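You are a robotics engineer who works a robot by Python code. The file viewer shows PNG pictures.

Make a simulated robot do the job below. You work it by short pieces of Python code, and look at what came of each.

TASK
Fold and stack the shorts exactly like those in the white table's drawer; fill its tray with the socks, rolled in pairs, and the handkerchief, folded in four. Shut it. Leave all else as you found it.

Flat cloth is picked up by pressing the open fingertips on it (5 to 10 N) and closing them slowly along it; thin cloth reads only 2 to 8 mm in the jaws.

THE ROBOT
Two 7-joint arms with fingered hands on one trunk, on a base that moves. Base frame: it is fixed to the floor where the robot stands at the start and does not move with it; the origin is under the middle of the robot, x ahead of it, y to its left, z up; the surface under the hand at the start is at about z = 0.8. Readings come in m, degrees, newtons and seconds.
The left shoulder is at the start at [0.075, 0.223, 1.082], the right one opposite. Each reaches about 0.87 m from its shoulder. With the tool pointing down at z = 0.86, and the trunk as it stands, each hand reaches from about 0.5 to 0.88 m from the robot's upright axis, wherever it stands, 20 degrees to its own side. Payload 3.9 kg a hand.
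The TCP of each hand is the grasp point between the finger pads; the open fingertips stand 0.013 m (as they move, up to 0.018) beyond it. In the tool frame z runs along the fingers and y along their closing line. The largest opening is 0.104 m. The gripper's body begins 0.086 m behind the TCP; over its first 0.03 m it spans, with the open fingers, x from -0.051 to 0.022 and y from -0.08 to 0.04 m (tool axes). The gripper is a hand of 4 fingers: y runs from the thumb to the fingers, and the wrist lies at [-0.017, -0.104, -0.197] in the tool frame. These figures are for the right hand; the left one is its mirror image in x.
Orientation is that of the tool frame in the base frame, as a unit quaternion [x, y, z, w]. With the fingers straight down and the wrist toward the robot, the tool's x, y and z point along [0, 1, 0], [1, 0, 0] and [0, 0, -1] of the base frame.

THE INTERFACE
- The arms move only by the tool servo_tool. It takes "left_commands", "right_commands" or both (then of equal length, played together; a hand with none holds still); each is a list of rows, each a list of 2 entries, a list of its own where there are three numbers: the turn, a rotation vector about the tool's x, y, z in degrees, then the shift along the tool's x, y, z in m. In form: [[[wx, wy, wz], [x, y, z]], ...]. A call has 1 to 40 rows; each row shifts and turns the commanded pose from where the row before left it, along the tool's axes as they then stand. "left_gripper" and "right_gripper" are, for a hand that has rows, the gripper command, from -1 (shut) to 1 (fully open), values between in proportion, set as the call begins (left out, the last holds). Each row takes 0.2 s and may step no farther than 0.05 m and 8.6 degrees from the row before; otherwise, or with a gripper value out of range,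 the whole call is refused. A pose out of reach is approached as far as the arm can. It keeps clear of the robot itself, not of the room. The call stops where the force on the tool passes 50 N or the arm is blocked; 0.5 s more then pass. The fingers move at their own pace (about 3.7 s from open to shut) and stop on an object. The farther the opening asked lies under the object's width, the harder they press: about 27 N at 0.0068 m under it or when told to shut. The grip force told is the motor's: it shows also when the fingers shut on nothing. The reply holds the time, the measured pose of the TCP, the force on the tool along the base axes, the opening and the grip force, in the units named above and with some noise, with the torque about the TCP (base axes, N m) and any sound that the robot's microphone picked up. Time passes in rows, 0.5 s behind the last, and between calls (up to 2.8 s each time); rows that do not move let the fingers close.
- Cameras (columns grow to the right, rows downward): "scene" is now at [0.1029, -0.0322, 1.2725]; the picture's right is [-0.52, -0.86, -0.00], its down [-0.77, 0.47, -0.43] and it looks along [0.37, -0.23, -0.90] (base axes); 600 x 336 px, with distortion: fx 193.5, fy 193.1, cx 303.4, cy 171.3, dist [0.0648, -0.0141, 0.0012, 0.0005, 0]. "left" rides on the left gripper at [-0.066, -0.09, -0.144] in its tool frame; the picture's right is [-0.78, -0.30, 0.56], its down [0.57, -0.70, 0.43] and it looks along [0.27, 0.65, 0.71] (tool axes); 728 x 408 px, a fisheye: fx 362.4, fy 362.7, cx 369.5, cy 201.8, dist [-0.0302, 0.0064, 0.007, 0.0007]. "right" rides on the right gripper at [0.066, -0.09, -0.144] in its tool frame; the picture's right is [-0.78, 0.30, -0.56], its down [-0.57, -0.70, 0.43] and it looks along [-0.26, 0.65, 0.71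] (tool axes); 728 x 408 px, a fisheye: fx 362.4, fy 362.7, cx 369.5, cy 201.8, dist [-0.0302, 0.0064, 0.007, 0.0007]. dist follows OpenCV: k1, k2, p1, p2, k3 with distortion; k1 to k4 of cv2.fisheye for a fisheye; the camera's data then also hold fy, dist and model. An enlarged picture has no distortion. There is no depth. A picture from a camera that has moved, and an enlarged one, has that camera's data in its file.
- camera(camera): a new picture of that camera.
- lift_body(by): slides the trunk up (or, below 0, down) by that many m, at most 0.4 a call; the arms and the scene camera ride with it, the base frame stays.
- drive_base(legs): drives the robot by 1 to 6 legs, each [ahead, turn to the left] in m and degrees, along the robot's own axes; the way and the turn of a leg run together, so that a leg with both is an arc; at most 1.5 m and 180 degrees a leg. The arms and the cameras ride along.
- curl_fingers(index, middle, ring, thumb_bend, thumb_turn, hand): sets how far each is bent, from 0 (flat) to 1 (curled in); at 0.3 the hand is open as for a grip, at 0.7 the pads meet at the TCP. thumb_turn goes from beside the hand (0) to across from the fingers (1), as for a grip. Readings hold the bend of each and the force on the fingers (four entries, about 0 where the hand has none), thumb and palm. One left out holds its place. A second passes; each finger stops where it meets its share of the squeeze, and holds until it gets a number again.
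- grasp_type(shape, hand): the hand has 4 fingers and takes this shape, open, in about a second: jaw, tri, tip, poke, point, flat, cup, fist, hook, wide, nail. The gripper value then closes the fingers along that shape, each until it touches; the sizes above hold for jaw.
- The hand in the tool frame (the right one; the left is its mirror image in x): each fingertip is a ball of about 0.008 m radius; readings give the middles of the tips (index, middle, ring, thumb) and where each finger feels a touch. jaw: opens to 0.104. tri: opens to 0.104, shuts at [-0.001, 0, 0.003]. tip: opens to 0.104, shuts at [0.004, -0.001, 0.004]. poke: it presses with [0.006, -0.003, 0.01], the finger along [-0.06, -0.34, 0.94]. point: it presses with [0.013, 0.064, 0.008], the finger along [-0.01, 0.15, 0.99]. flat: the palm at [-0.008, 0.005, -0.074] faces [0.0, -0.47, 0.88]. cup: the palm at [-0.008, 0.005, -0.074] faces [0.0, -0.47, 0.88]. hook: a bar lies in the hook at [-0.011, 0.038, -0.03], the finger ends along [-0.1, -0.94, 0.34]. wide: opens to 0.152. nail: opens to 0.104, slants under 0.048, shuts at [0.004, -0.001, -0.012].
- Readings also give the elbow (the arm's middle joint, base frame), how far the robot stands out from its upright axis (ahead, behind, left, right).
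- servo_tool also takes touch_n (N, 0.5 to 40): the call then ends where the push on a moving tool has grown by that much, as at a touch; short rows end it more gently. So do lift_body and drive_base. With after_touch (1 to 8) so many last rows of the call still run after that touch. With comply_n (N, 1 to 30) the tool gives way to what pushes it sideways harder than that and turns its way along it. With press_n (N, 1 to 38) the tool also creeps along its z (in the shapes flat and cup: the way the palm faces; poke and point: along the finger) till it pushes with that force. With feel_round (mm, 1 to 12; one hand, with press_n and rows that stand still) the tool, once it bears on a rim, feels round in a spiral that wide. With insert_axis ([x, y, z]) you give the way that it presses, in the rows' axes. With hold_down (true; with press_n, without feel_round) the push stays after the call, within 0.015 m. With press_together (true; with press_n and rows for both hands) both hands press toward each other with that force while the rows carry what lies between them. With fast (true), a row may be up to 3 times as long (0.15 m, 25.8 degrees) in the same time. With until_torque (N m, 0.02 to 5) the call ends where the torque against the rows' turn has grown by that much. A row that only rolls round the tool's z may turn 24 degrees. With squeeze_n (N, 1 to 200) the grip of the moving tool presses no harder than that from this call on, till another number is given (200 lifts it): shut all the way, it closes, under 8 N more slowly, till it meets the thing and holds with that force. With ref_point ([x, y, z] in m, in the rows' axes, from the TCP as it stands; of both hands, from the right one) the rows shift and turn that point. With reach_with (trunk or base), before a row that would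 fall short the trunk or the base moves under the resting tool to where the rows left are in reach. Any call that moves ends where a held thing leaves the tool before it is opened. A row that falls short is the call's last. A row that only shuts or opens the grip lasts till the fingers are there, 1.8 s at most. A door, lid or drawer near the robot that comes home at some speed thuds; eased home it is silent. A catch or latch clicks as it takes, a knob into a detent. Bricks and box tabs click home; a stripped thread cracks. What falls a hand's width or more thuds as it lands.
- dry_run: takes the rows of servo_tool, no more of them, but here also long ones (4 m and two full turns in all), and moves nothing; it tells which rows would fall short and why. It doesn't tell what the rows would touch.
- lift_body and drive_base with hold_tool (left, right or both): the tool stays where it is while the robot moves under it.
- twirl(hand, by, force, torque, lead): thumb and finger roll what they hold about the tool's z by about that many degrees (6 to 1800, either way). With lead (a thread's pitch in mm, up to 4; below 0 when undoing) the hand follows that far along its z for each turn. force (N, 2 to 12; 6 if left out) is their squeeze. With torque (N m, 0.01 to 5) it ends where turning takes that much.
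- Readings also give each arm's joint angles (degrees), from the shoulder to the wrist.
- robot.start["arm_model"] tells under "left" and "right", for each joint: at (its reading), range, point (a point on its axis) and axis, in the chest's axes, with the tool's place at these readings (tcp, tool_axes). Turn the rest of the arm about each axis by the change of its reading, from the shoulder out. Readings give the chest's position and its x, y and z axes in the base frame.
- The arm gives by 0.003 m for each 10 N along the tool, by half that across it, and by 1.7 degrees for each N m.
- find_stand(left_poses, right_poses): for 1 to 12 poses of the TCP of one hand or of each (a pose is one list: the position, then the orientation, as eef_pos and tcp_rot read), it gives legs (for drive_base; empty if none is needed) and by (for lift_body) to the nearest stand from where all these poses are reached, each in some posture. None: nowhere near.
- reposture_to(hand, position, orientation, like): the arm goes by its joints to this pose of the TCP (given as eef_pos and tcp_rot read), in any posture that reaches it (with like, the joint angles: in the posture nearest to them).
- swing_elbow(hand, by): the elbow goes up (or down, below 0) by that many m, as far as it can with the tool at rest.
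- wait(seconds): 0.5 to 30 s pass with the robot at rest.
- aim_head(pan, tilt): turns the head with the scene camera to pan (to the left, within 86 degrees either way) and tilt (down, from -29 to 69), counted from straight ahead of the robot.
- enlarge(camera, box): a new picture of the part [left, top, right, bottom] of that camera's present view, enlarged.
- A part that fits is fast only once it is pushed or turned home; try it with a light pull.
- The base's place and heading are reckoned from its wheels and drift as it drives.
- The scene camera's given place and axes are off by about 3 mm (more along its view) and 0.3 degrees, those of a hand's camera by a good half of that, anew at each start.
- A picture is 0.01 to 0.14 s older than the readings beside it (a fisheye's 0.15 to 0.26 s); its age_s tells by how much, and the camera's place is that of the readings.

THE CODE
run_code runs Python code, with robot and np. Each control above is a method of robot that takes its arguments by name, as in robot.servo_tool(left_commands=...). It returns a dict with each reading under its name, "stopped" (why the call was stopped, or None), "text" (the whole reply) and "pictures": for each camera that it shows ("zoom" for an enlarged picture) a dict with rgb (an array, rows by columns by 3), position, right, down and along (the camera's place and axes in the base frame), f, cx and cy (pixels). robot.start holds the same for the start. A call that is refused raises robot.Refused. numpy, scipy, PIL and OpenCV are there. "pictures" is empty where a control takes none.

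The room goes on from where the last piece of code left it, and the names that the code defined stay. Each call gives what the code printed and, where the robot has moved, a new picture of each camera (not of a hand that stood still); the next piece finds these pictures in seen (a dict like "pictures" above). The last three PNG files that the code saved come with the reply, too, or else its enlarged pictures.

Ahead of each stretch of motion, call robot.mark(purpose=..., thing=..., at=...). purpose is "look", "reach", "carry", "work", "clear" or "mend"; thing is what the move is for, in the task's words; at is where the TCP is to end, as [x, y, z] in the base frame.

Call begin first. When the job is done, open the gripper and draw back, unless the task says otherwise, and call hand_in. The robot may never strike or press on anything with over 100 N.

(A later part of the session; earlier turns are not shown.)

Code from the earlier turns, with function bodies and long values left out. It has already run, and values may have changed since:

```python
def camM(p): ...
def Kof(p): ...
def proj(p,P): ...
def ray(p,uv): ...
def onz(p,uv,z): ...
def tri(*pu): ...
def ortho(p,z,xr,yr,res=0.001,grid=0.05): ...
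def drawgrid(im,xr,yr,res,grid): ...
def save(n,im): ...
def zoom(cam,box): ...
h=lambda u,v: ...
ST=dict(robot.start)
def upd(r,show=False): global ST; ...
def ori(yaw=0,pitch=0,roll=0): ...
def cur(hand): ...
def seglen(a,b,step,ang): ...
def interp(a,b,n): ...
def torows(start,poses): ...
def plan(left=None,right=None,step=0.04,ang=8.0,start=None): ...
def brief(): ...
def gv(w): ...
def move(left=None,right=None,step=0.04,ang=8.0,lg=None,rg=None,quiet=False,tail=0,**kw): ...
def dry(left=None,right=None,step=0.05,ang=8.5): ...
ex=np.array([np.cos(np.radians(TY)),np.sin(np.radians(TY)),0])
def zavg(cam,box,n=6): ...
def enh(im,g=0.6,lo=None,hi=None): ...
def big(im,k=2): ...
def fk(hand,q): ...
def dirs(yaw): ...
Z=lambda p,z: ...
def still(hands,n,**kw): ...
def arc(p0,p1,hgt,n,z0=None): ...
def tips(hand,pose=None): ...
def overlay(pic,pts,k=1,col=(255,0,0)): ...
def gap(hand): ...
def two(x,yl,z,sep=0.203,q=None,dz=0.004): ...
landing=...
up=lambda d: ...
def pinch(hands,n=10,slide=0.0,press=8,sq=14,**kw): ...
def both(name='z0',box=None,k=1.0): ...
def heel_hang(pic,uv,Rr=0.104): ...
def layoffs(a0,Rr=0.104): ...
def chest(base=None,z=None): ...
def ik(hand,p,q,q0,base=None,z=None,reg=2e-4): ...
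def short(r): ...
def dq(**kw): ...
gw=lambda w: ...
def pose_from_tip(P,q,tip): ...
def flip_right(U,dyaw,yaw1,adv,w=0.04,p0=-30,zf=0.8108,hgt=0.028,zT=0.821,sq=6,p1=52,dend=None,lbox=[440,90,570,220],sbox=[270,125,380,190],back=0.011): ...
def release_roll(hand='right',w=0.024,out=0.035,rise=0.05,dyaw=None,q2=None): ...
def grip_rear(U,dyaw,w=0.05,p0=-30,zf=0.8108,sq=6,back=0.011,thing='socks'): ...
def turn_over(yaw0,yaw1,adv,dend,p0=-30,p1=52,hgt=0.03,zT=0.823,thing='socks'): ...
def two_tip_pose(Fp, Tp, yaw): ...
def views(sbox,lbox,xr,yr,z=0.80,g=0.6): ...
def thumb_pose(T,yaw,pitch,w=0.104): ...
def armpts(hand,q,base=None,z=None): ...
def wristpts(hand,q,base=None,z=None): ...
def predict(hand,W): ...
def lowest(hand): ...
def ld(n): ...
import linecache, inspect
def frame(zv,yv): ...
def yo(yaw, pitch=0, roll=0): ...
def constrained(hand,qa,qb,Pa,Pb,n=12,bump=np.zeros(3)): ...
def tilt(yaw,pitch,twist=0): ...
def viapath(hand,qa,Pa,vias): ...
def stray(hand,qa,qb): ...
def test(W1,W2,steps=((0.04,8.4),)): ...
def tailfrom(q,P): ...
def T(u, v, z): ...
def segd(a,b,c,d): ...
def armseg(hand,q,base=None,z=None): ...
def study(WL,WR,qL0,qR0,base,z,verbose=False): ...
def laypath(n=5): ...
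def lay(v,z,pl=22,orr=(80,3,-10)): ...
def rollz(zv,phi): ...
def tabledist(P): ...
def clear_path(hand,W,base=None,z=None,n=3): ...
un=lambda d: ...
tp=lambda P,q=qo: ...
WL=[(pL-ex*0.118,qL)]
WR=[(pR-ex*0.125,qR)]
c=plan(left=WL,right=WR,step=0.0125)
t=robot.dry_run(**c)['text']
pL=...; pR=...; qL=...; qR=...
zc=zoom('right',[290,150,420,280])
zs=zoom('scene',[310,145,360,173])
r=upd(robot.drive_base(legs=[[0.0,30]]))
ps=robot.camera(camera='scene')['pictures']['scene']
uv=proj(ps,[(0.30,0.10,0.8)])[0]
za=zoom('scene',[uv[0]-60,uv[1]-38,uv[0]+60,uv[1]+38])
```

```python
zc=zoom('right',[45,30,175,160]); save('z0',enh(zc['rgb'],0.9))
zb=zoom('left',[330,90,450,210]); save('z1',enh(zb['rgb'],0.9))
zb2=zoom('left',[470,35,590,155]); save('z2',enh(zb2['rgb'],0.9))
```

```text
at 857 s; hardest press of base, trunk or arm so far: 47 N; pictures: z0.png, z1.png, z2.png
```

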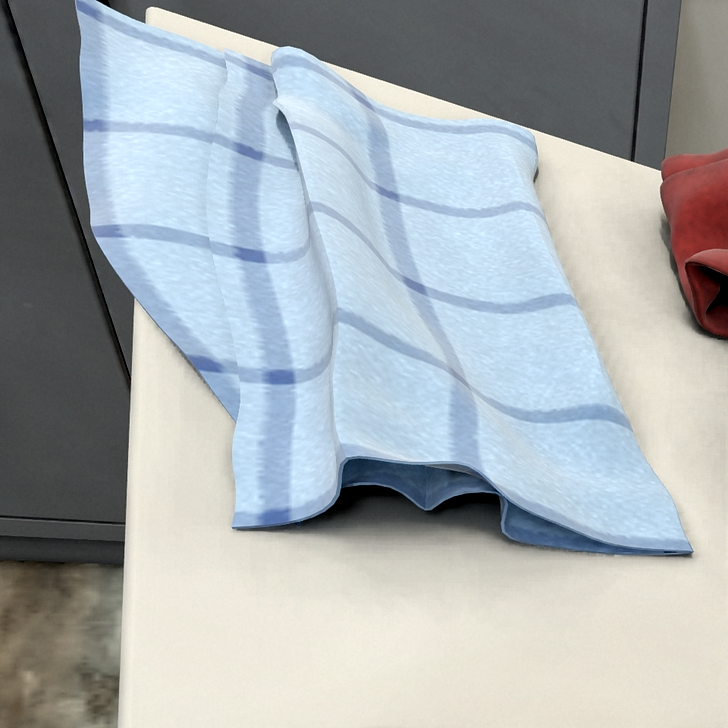

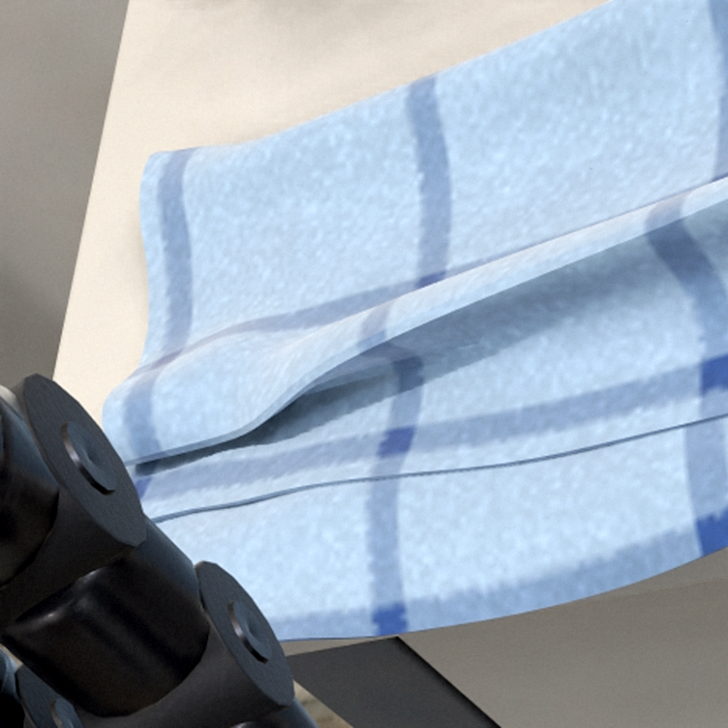

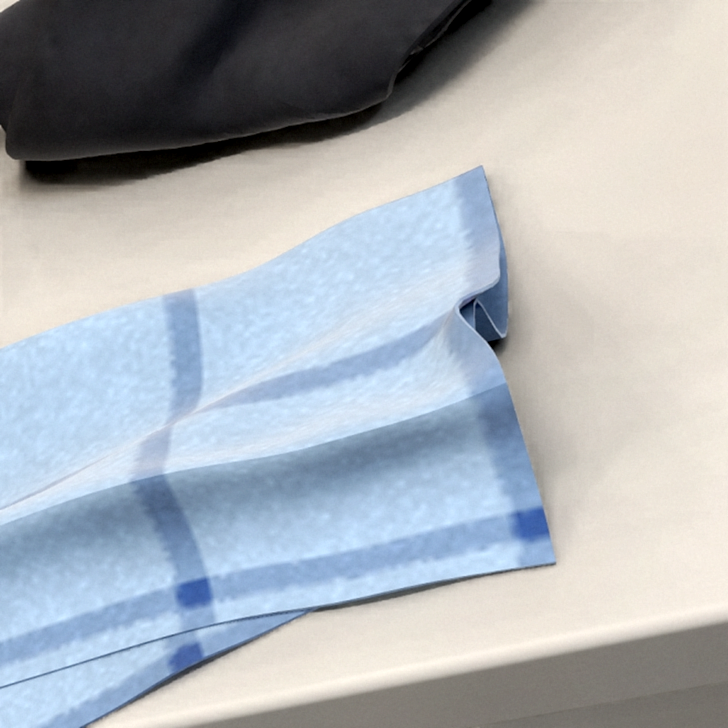

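```python
r=upd(robot.drive_base(legs=[[0.08,0]])); print(r['stopped'])
qLh=ori(-10,0,0); qRh=ori(10,0,0)
PLh=np.array([0.311,0.186,0.835]); PRh=np.array([0.312,0.012,0.84])
WL=[(PLh+[-0.02,0,0.04],qLh),(PLh,qLh)]; WR=[(PRh+[0.0,-0.02,0.05],qRh),(PRh,qRh)]
c=plan(left=WL,right=WR,step=0.035,ang=7); t=robot.dry_run(**c)['text']; print(t[:400]); print(predict('left',WL),predict('right',WR))
```

```text
None
every row is in reach
left fingertips at the last pose, as now bent (base frame): [[0.341, 0.171, 0.831], [0.346, 0.192, 0.831], [0.35, 0.212, 0.835], [0.278, 0.193, 0.832]]
right fingertips at the last pose, as now bent (base frame): [[0.344, 0.028, 0.835], [0.347, 0.007, 0.835], [0.351, -0.013, 0.839], [0.279, 0.006, 0.837]]
(array([1.21 , 1.035, 1.032, 0.988]), array([ 67.,  66., -93.,  88.,  93., -22.,  -5.])) (array([0.982, 1.001, 1.037, 0.993]), array([ 29., -15., -43.,  69., -25., -86.,  71.]))
at 859 s; hardest press of base, trunk or arm so far: 47 N; pictures: scene, right, left
```

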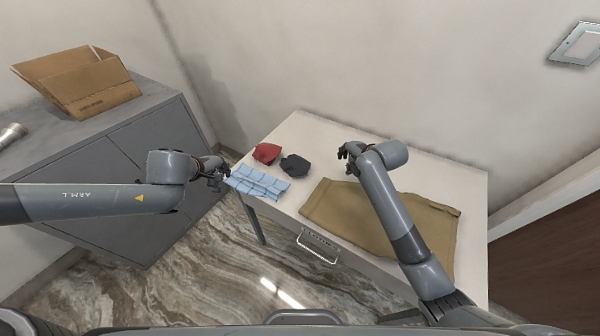

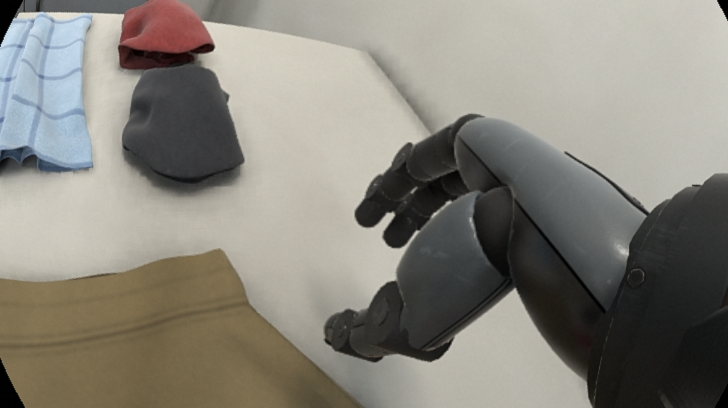

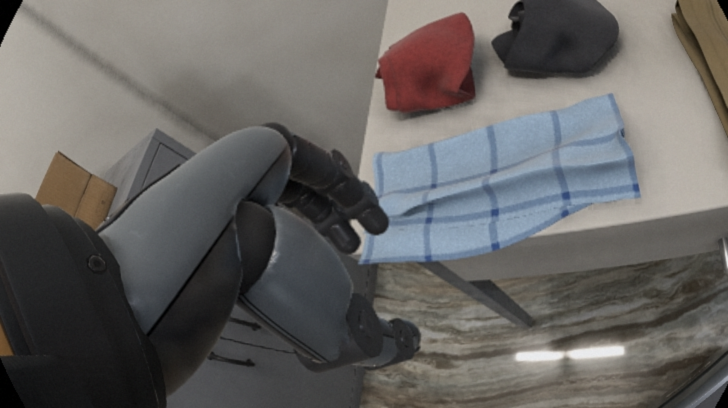

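```python
robot.mark(purpose='reach',thing='handkerchief',at=[0.312,0.012,0.815])
r=move(left=WL,right=WR,step=0.035,ang=7,lg=gv(0.046),rg=gv(0.046),tail=1); print(lowest('left'),lowest('right'))
a,_=landing('left',0.798); b,_=landing('right',0.802); save('z0',a); save('z1',b)
```

```text
>> ["left joints allow a turn about the tool's z of: [60.0, -40.0]", "right joints allow a turn about the tool's z of: [20.0, -150.0]", 'hardest press of base, trunk or arm so far: 47 N', 'stops so far: 1']
left [0.3116 0.187  0.8352] F [-0.3, 0.1, -0.5] w 0.0461 gf 0.1 elb [-0.0321, 0.147, 1.2742] q [91.1, 57.6, -139.3, 83.7, 43.6, 11.6, 64.0]
right [0.3126 0.0127 0.8388] F [-0.1, 0.4, -0.1] w 0.0464 gf 0.2 elb [0.192, -0.368, 1.0121] q [42.2, 0.0, -60.7, 74.3, -0.1, -90.0, 86.8]
t 861.9 base [-0.1334, -0.3468, 28.4] chest z 1.2202
[1.274 0.998 1.031 0.988] [1.012 1.    1.037 0.992]
at 862 s; hardest press of base, trunk or arm so far: 47 N; pictures: scene, right, left, z0.png, z1.png
```

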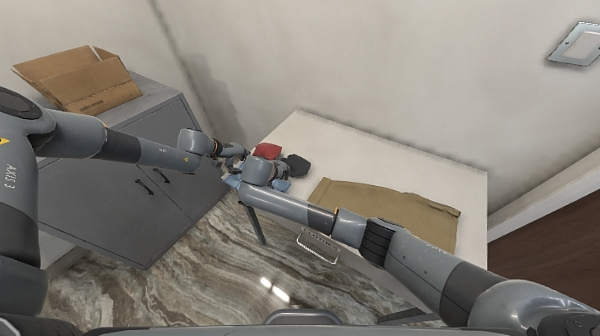

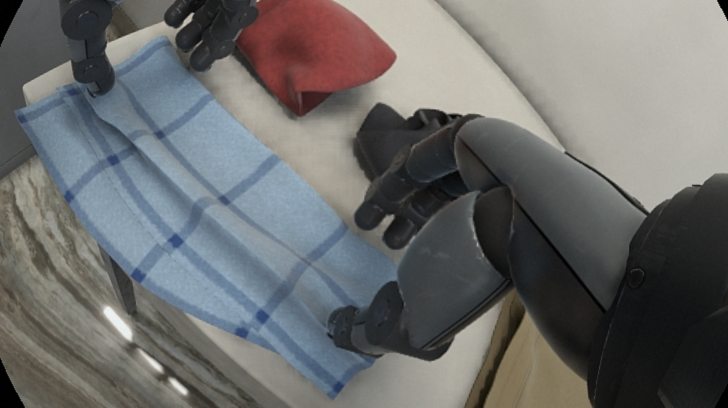

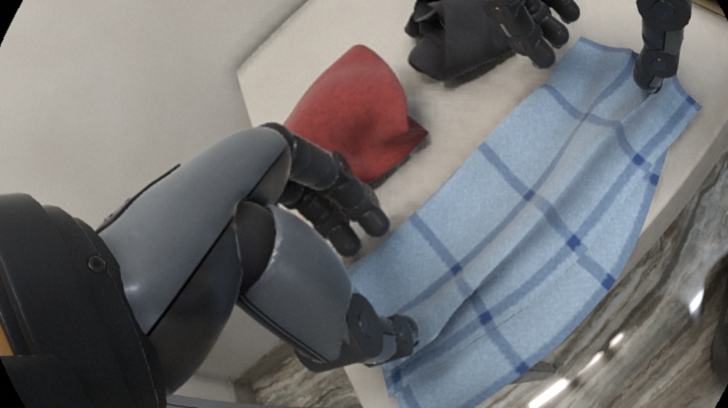

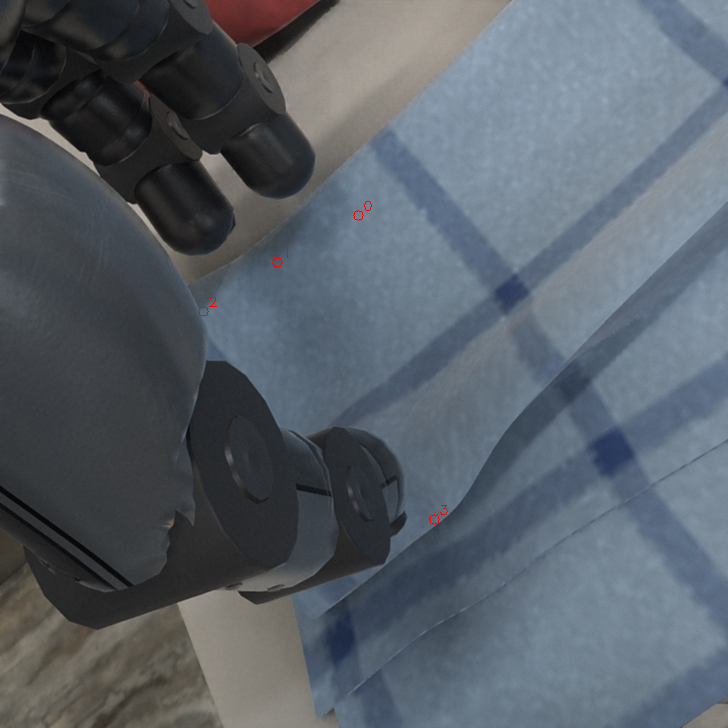

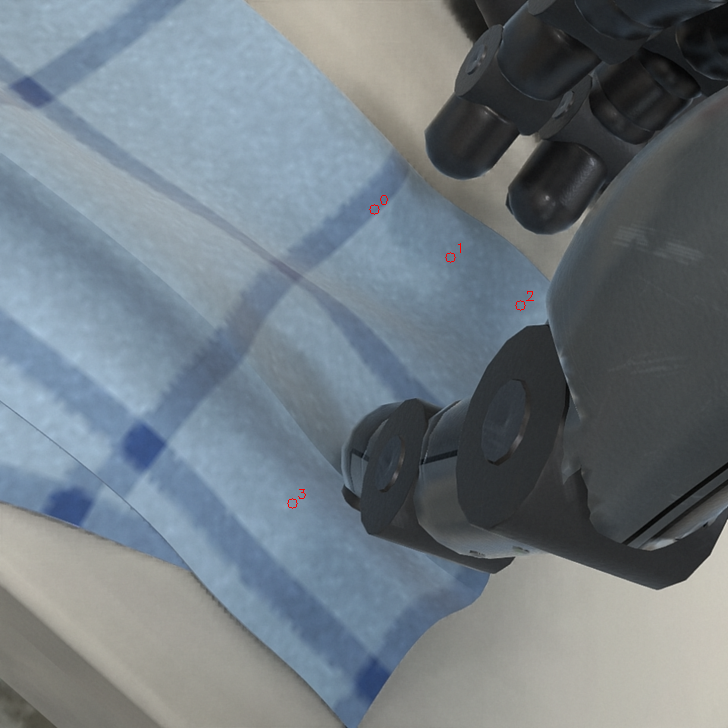

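```python
qLh=ori(-10,-0.5,0); qRh=ori(10,-0.5,0)
r=move(left=[((0.3055,0.187,0.8125),qLh)],right=[((0.3095,0.011,0.816),qRh)],step=0.007,lg=gv(0.054),quiet=True)
robot.mark(purpose='work',thing='handkerchief',at=[0.296,0.01,0.813])
r=still(['left','right'],4,press_n=4); brief(); print(tips('left').round(3),tips('right').round(3))
pL,qL=cur('left'); pR,qR=cur('right')
n=6
r=move(left=[(pL+np.array([-0.004,0.001,0])*s,qL) for s in np.linspace(1/n,1,n)],right=[(pR+np.array([-0.013,-0.002,0])*s,qR) for s in np.linspace(1/n,1,n)],lg=gv(0.087),rg=gv(0.075),press_n=4,squeeze_n=200,tail=1)
print(tips('left').round(3),tips('right').round(3))
```

```text
>> ["left joints allow a turn about the tool's z of: [50.0, -40.0]", "right joints allow a turn about the tool's z of: [20.0, -140.0]", 'hardest press of base, trunk or arm so far: 47 N', 'stops so far: 1']
  >> ['left_mean force: [-0.47, 0.1, 3.62]', 'right_mean force: [-0.09, 0.34, 1.41]', 'hardest press of base, trunk or arm so far: 47 N', 'stops so far: 1']
left [0.3058 0.187  0.8139] F [-1.0, 0.2, 4.1] w 0.0528 gf 0.1 elb [-0.033, 0.149, 1.2561] q [86.8, 57.2, -136.3, 82.0, 43.6, 10.5, 61.8]
right [0.3092 0.0108 0.8128] F [0.5, 0.3, 3.5] w 0.0467 gf 0.1 elb [0.1851, -0.3701, 1.006] q [40.7, -0.5, -62.3, 71.3, -1.3, -86.7, 88.4]
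t 864.4 base [-0.1334, -0.3468, 28.4] chest z 1.2203
[[0.338 0.171 0.81 ]
 [0.342 0.191 0.81 ]
 [0.345 0.214 0.813]
 [0.27  0.193 0.812]] [[ 0.337  0.026  0.809]
 [ 0.342  0.005  0.81 ]
 [ 0.345 -0.015  0.812]
 [ 0.278  0.005  0.81 ]]
  >> ["left joints allow a turn about the tool's z of: [50.0, -40.0]", "right joints allow a turn about the tool's z of: [20.0, -150.0]", 'hardest press of base, trunk or arm so far: 47 N', 'stops so far: 1']
left [0.3025 0.1873 0.8137] F [0.7, -0.2, 4.8] w 0.0856 gf 0.0 elb [-0.038, 0.1519, 1.2549] q [86.1, 58.3, -135.1, 82.7, 43.2, 10.0, 60.8]
right [0.2973 0.0092 0.8126] F [0.9, 0.8, 3.8] w 0.0551 gf 1.8 elb [0.181, -0.3731, 1.002] q [39.5, -0.8, -63.2, 72.7, -2.6, -87.8, 89.2]
t 866.3 base [-0.1334, -0.3468, 28.4] chest z 1.2202
[[0.349 0.168 0.808]
 [0.354 0.189 0.81 ]
 [0.359 0.212 0.813]
 [0.251 0.196 0.812]] [[ 0.33   0.024  0.809]
 [ 0.335  0.005  0.808]
 [ 0.332 -0.017  0.811]
 [ 0.261  0.003  0.809]]
at 866 s; hardest press of base, trunk or arm so far: 47 N; pictures: scene, right, left
```

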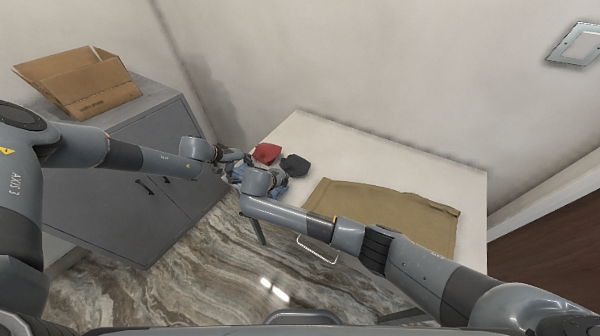

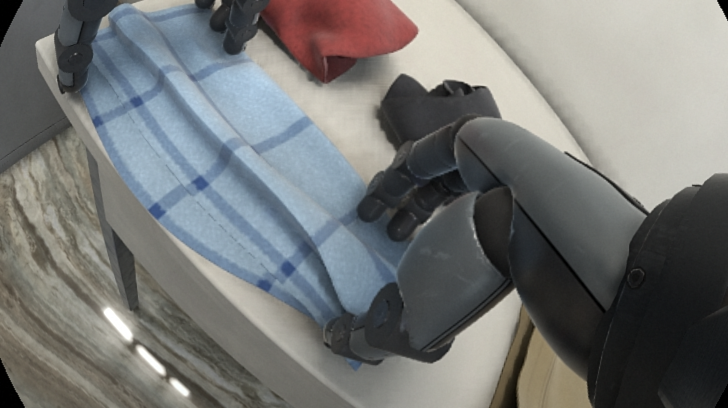

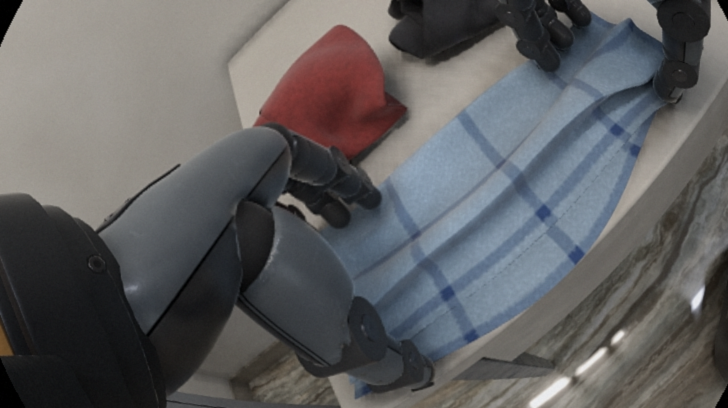

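```python
zc=zoom('right',[40,0,440,400]); save('z0',enh(zc['rgb'],0.9))
zb=zoom('left',[310,0,728,408]); save('z1',enh(zb['rgb'],0.9))
save('z2',enh(np.hstack([ortho(zb,0.798,(0.2,0.42),(-0.06,0.26),0.0006,0.02),ortho(zc,0.802,(0.2,0.42),(-0.06,0.26),0.0006,0.02)]),0.9))
```

```text
at 867 s; hardest press of base, trunk or arm so far: 47 N; pictures: z0.png, z1.png, z2.png
```

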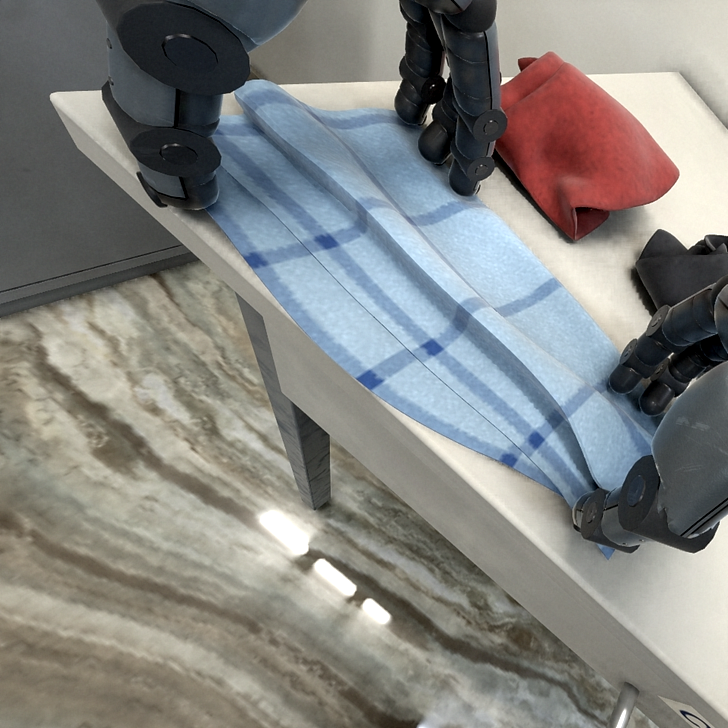

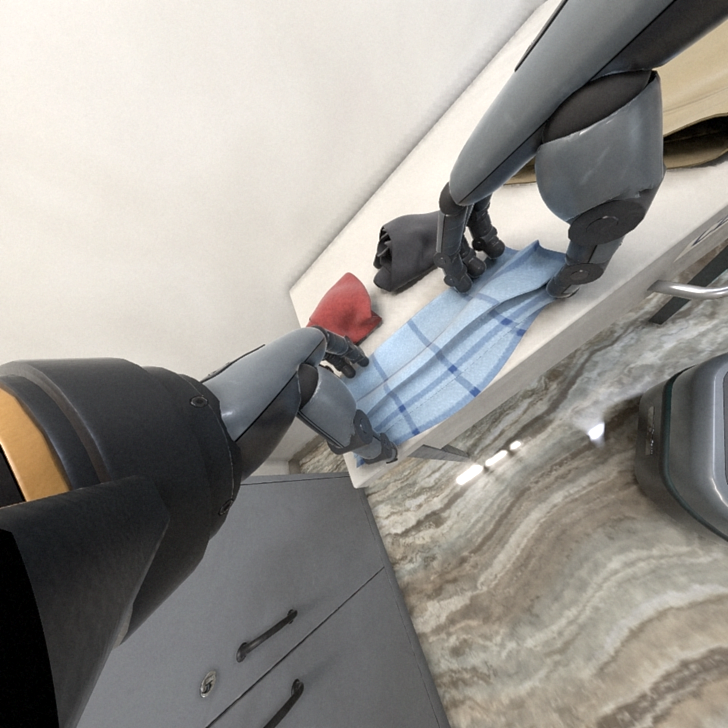

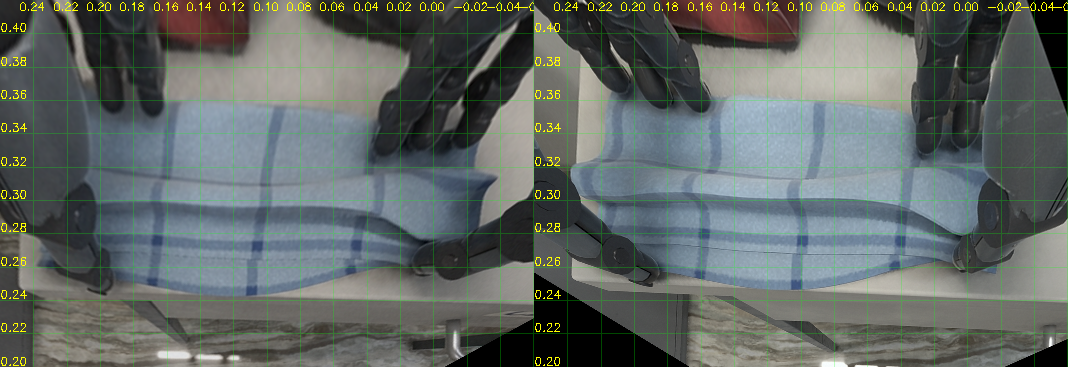

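```python
pL,qL=cur('left'); pR,qR=cur('right')
robot.mark(purpose='mend',thing='handkerchief',at=[0.225,0.012,0.813])
r=move(left=[(pL+[0,0,0.012],qL),(pL+[0.003,0,0.02],qL)],step=0.012,quiet=True)
r=move(left=[(pL+[0.008,0,0.021],qL),(pL+[0.013,0,0.021],qL),(pL+[0.017,0,0.02],qL),(pL+[0.018,0,0.016],qL),(pL+[0.018,0,0.009],qL),(pL+[0.018,0,0.001],qL)],step=0.012,lg=gv(0.052),quiet=True)
r=still(['left','right'],3,press_n=4); print(tips('left').round(3),tips('right').round(3))
pL,qL=cur('left'); pR,qR=cur('right')
WL=[(pL-ex*0.05,qL)]; WR=[(pR-ex*0.04,qR)]
t=dq(left=WL,right=WR); print(t[:150])
if 'every' in t: r=move(left=WL,right=WR,step=0.008,press_n=4)
print(tips('left').round(3),tips('right').round(3))
zc=zoom('right',[40,0,440,400]); save('z0',enh(zc['rgb'],0.9))
```

```text
>> ["left joints allow a turn about the tool's z of: [60.0, -50.0]", 'hardest press of base, trunk or arm so far: 47 N', 'stops so far: 1']
  >> ["left joints allow a turn about the tool's z of: [50.0, -40.0]", 'hardest press of base, trunk or arm so far: 47 N', 'stops so far: 1']
  >> ['left_mean force: [-0.68, -0.12, 1.96]', 'right_mean force: [0.71, 0.65, 3.5]', 'hardest press of base, trunk or arm so far: 47 N', 'stops so far: 1']
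[[0.352 0.171 0.81 ]
 [0.355 0.192 0.81 ]
 [0.361 0.213 0.813]
 [0.286 0.193 0.812]] [[ 0.327  0.025  0.809]
 [ 0.331  0.005  0.81 ]
 [ 0.33  -0.017  0.813]
 [ 0.263  0.003  0.809]]
every row is in reach
  >> ["left joints allow a turn about the tool's z of: [70.0, -40.0]", "right joints allow a turn about the tool's z of: [10.0, -160.0]", 'hardest press of base, trunk or arm so far: 47 N', 'stops so far: 1']
left [0.2713 0.189  0.8126] F [0.3, -0.1, 3.6] w 0.0519 gf 0.0 elb [-0.0709, 0.1641, 1.2561] q [83.7, 65.2, -131.3, 88.9, 40.4, 7.0, 57.3]
right [0.2568 0.0106 0.8125] F [0.7, 0.9, 3.4] w 0.0508 gf 0.4 elb [0.165, -0.371, 0.994] q [37.0, -3.0, -65.6, 75.2, -5.1, -91.4, 91.3]
t 872.4 base [-0.1334, -0.3468, 28.5] chest z 1.2201
[[0.303 0.173 0.809]
 [0.306 0.194 0.808]
 [0.311 0.215 0.812]
 [0.236 0.195 0.81 ]] [[ 0.287  0.026  0.809]
 [ 0.29   0.006  0.81 ]
 [ 0.29  -0.016  0.813]
 [ 0.223  0.004  0.81 ]]
at 873 s; hardest press of base, trunk or arm so far: 47 N; pictures: scene, right, left, z0.png
```

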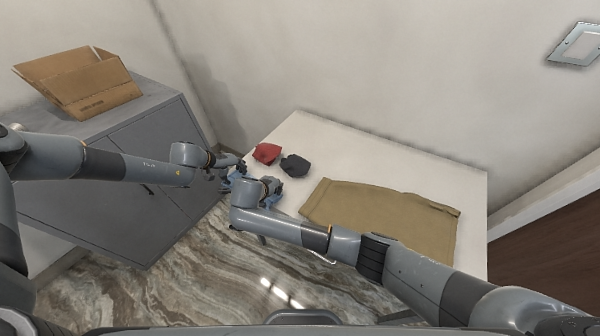

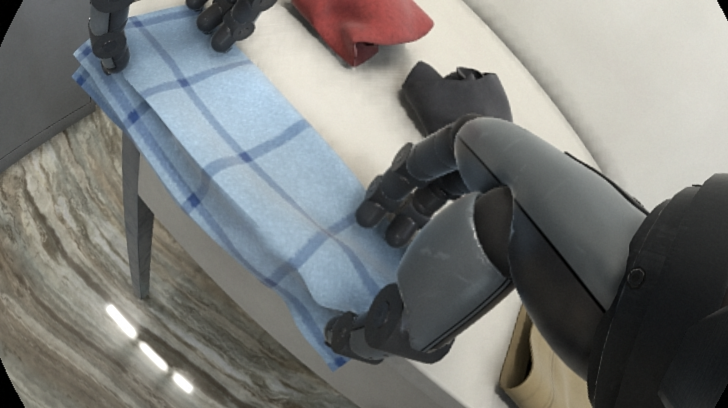

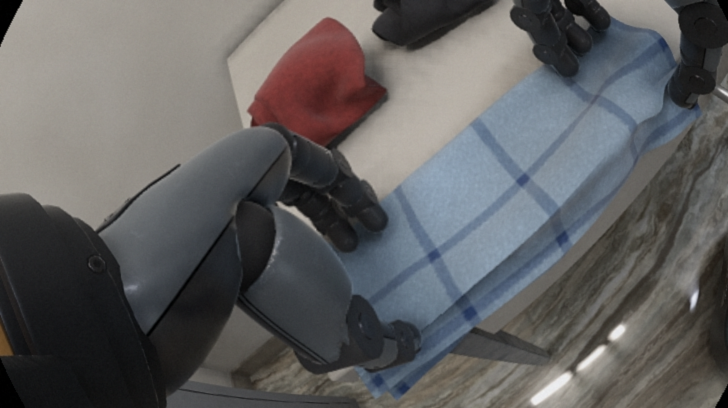

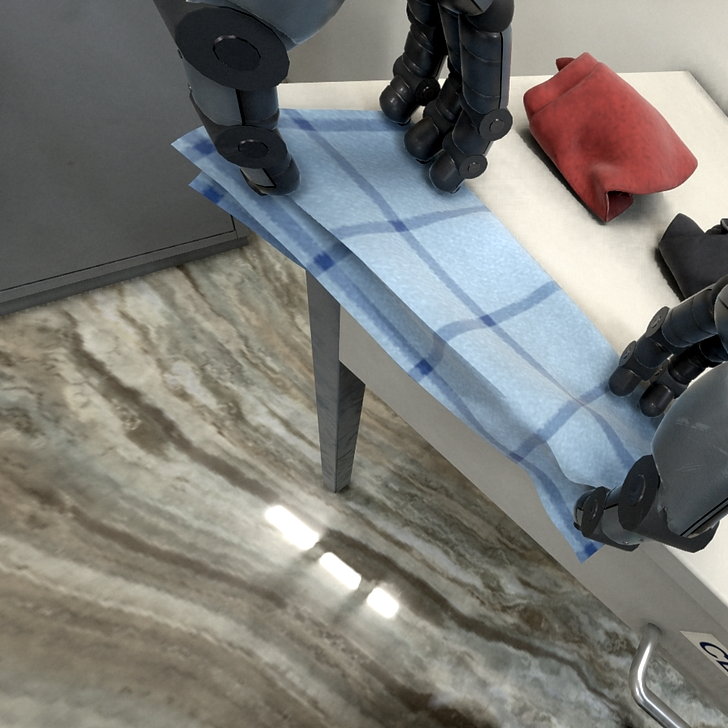

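```python
def bytip(hand,d,q):
    t=np.array(ST[hand+'_fingertips']); m=t[:2].mean(0); p,q0=cur(hand); P=p+q0.apply(m)+d
    return (P-q.apply(m),q)
qL2=ori(-10,-12,0); qR2=ori(10,-12,0)
WL=[bytip('left',-ex*0.036,qL2)]; WR=[bytip('right',-ex*0.031,qR2)]
t=dq(left=WL,right=WR); print(t[:150])
if 'every' in t: r=move(left=WL,right=WR,step=0.008,ang=3,press_n=4,tail=1)
print(tips('left').round(3),tips('right').round(3))
zc=zoom('right',[40,0,440,400]); save('z0',enh(zc['rgb'],0.9))
```

```text
every row is in reach
  >> ["left joints allow a turn about the tool's z of: [70.0, -10.0]", "right joints allow a turn about the tool's z of: [0.0, -150.0]", 'hardest press of base, trunk or arm so far: 47 N', 'stops so far: 1']
left [0.238  0.1887 0.821 ] F [0.6, 0.3, 4.3] w 0.0519 gf 0.0 elb [-0.0449, 0.1499, 1.2911] q [95.0, 60.5, -147.6, 85.2, 9.6, 14.4, 96.5]
right [0.2285 0.0127 0.8218] F [1.7, 0.4, 7.5] w 0.0757 gf 0.1 elb [0.1538, -0.358, 0.9971] q [36.7, -6.6, -59.5, 75.6, 2.7, -95.8, 86.8]
t 875.1 base [-0.1334, -0.3468, 28.4] chest z 1.2201
[[0.269 0.173 0.811]
 [0.271 0.195 0.81 ]
 [0.276 0.215 0.813]
 [0.203 0.194 0.826]] [[ 0.271  0.031  0.809]
 [ 0.275  0.009  0.809]
 [ 0.278 -0.013  0.814]
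 [ 0.182  0.005  0.829]]
at 875 s; hardest press of base, trunk or arm so far: 47 N; pictures: scene, right, left, z0.png
```

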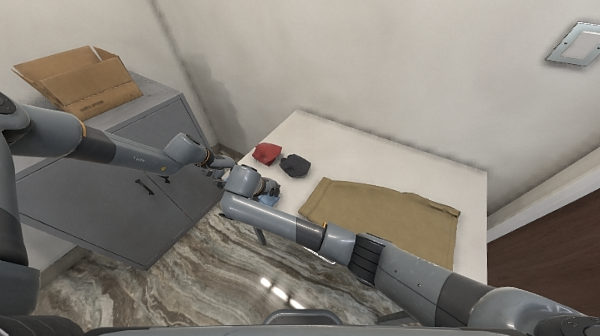

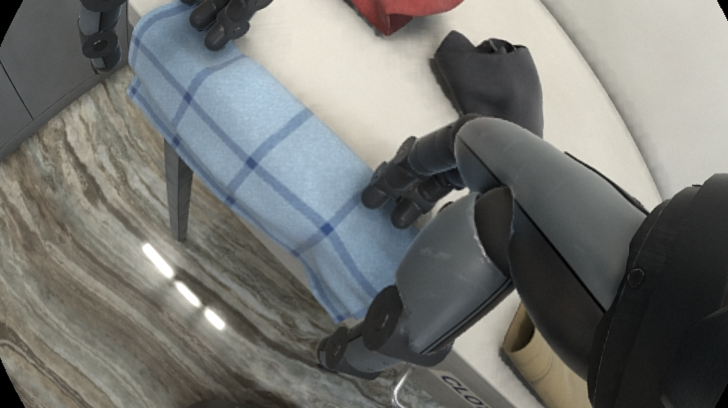

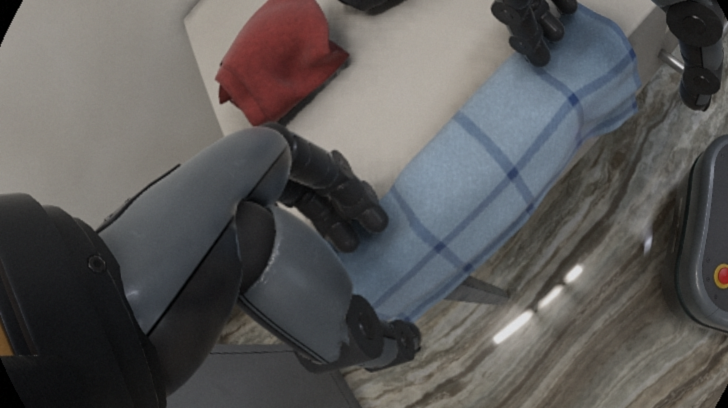

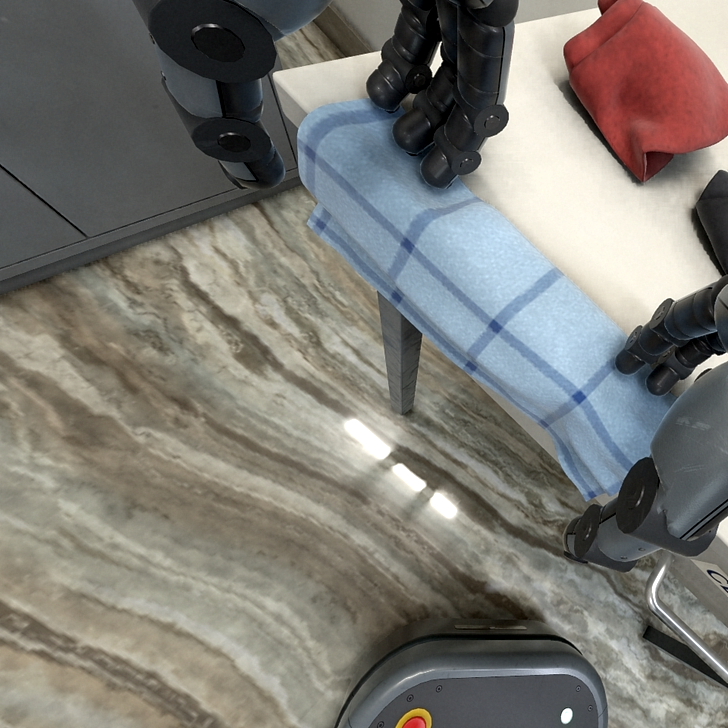

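```python
WL=[bytip('left',ex*0.04,ori(-10,-8,0)),bytip('left',ex*0.084,ori(-10,-5,0))]; WR=[bytip('right',ex*0.038,ori(10,-8,0)),bytip('right',ex*0.078,ori(10,-5,0))]
t=dq(left=WL,right=WR); print(t[:150])
if 'every' in t: r=move(left=WL,right=WR,step=0.008,ang=3,press_n=4,tail=1)
print(tips('left').round(3),tips('right').round(3))
zc=zoom('right',[20,0,420,400]); save('z0',enh(zc['rgb'],0.9)); zb=zoom('left',[320,0,728,408]); 
save('z2',enh(np.hstack([ortho(zb,0.798,(0.2,0.42),(-0.06,0.26),0.0006,0.02),ortho(zc,0.802,(0.2,0.42),(-0.06,0.26),0.0006,0.02)]),0.9))
```

```text
every row is in reach
  >> ["left joints allow a turn about the tool's z of: [40.0, -50.0]", "right joints allow a turn about the tool's z of: [20.0, -130.0]", 'hardest press of base, trunk or arm so far: 47 N', 'stops so far: 1']
left [0.3195 0.1867 0.817 ] F [-1.1, 0.3, 4.9] w 0.0522 gf 0.0 elb [-0.015, 0.1409, 1.247] q [86.1, 52.9, -136.6, 70.3, 11.2, 17.6, 96.5]
right [0.3031 0.0094 0.8169] F [-1.4, 0.6, 4.6] w 0.0739 gf 0.0 elb [0.1789, -0.3662, 1.006] q [39.9, -2.2, -57.7, 71.3, 1.3, -88.2, 83.7]
t 878.2 base [-0.1334, -0.3468, 28.4] chest z 1.2205
[[0.352 0.17  0.809]
 [0.354 0.192 0.81 ]
 [0.359 0.212 0.813]
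 [0.284 0.193 0.818]] [[ 0.346  0.028  0.808]
 [ 0.35   0.007  0.809]
 [ 0.354 -0.015  0.813]
 [ 0.257  0.001  0.819]]
at 878 s; hardest press of base, trunk or arm so far: 47 N; pictures: scene, right, left, z0.png, z2.png
```

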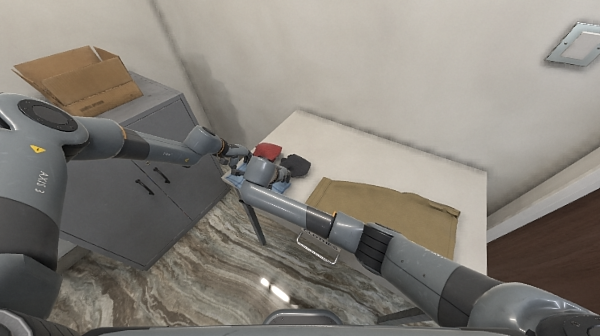

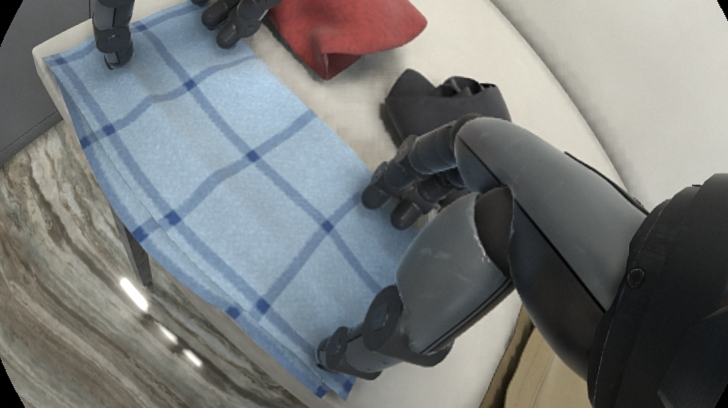

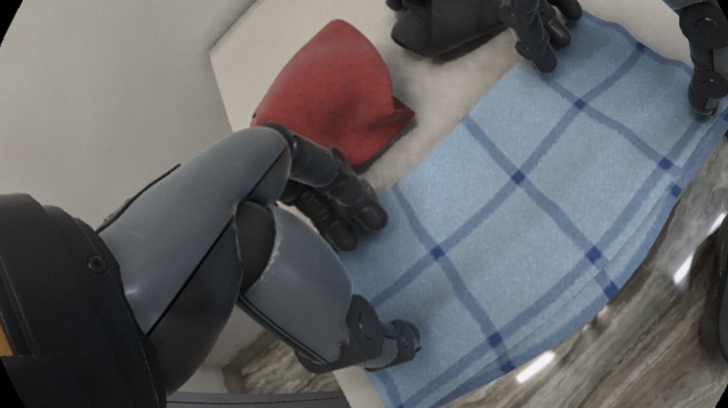

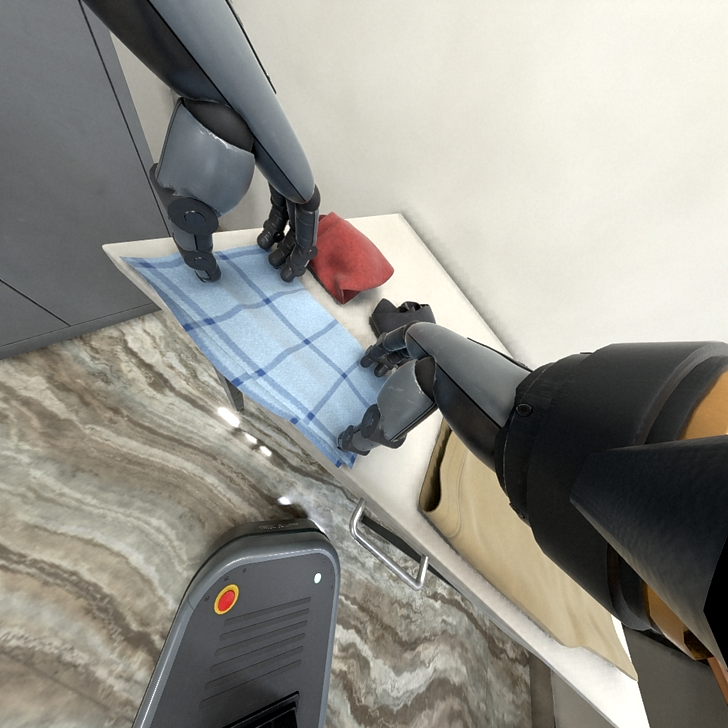

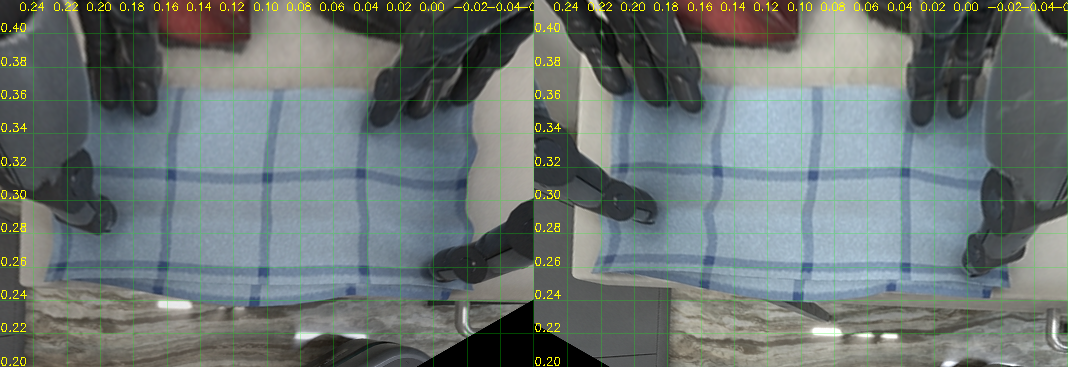

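```python
pL,qL=cur('left'); pR,qR=cur('right')
robot.mark(purpose='clear',thing='handkerchief',at=[0.30,0.18,0.91])
r=move(left=[(pL+[-0.002,0,0.025],qL),((0.28,0.17,0.90),ori(15,15,0))],right=[(pR+[-0.002,0,0.025],qR),((0.37,-0.25,0.94),ori(60,10,0))],step=0.035,ang=7,lg=gv(0.042),rg=gv(0.07),quiet=True)
robot.mark(purpose='reach',thing='drawer',at=[0.209,-0.212,0.667])
r=upd(robot.drive_base(legs=[[-0.315,-30.7]])); print(r['stopped']); brief()
ps=robot.camera(camera='scene')['pictures']['scene']; save('z0',big(enh(ps['rgb'],0.8)))
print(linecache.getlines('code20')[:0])
```

```text
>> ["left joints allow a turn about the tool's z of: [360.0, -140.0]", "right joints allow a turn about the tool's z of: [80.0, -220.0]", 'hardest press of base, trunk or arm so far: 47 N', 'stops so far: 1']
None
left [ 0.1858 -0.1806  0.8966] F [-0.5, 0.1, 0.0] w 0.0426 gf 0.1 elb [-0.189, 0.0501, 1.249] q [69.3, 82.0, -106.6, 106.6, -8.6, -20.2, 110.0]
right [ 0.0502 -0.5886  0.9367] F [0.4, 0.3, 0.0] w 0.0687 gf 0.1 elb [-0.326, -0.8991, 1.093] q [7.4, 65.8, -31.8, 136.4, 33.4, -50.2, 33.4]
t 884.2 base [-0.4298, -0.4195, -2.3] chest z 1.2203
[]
at 884 s; hardest press of base, trunk or arm so far: 47 N; pictures: scene, right, left, z0.png
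```

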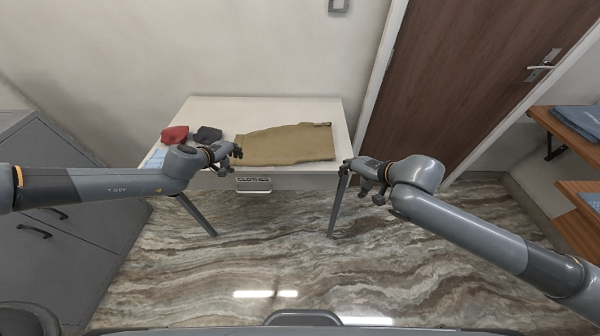

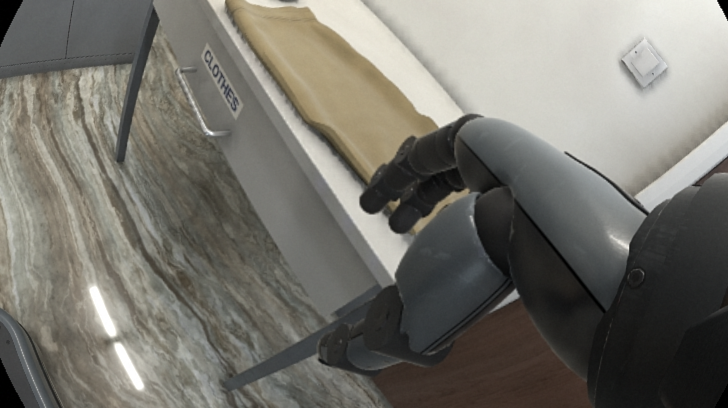

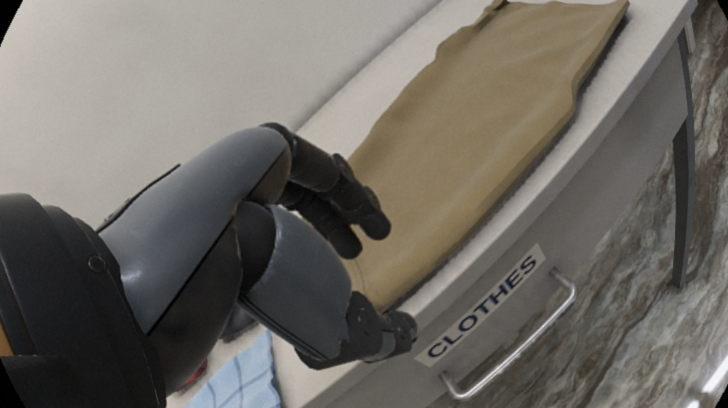

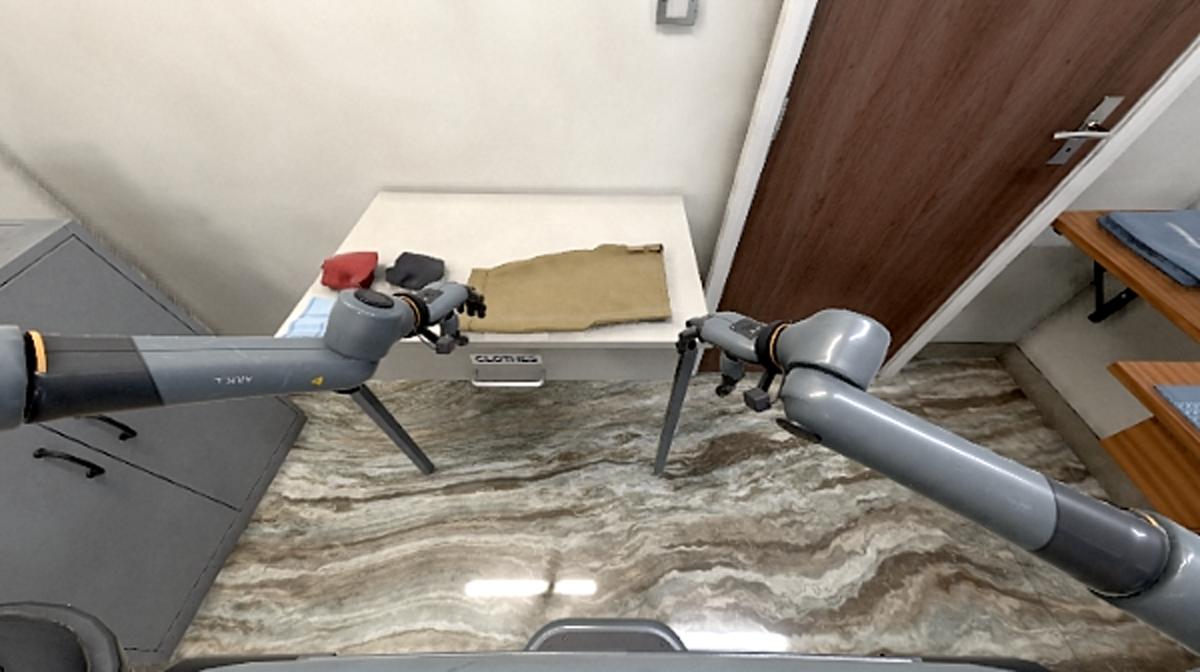

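```python
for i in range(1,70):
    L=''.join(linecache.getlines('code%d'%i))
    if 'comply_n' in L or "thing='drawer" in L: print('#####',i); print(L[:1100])
zb=zoom('left',[420,240,590,408]); zc=zoom('right',[160,50,260,150]); zs=zoom('scene',[225,172,285,205])
save('z0',enh(zb['rgb'],0.8)); save('z1',enh(zc['rgb'],0.8)); save('z2',big(enh(zs['rgb'],0.8)))
```

```text
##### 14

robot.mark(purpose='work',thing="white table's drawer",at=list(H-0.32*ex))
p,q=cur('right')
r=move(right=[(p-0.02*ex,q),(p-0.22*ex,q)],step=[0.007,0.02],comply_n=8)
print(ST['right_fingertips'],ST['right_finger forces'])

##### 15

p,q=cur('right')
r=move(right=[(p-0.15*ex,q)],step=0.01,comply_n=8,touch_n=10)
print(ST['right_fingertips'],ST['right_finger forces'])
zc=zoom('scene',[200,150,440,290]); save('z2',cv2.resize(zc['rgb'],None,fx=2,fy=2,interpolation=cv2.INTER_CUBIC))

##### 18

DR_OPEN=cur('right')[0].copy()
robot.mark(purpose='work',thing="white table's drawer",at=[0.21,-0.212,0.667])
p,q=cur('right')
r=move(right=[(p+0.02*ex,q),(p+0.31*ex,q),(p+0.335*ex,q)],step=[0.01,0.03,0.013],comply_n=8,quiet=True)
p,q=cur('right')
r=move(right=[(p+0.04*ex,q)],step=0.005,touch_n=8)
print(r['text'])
at 884 s; hardest press of base, trunk or arm so far: 47 N; pictures: z0.png, z1.png, z2.png
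```

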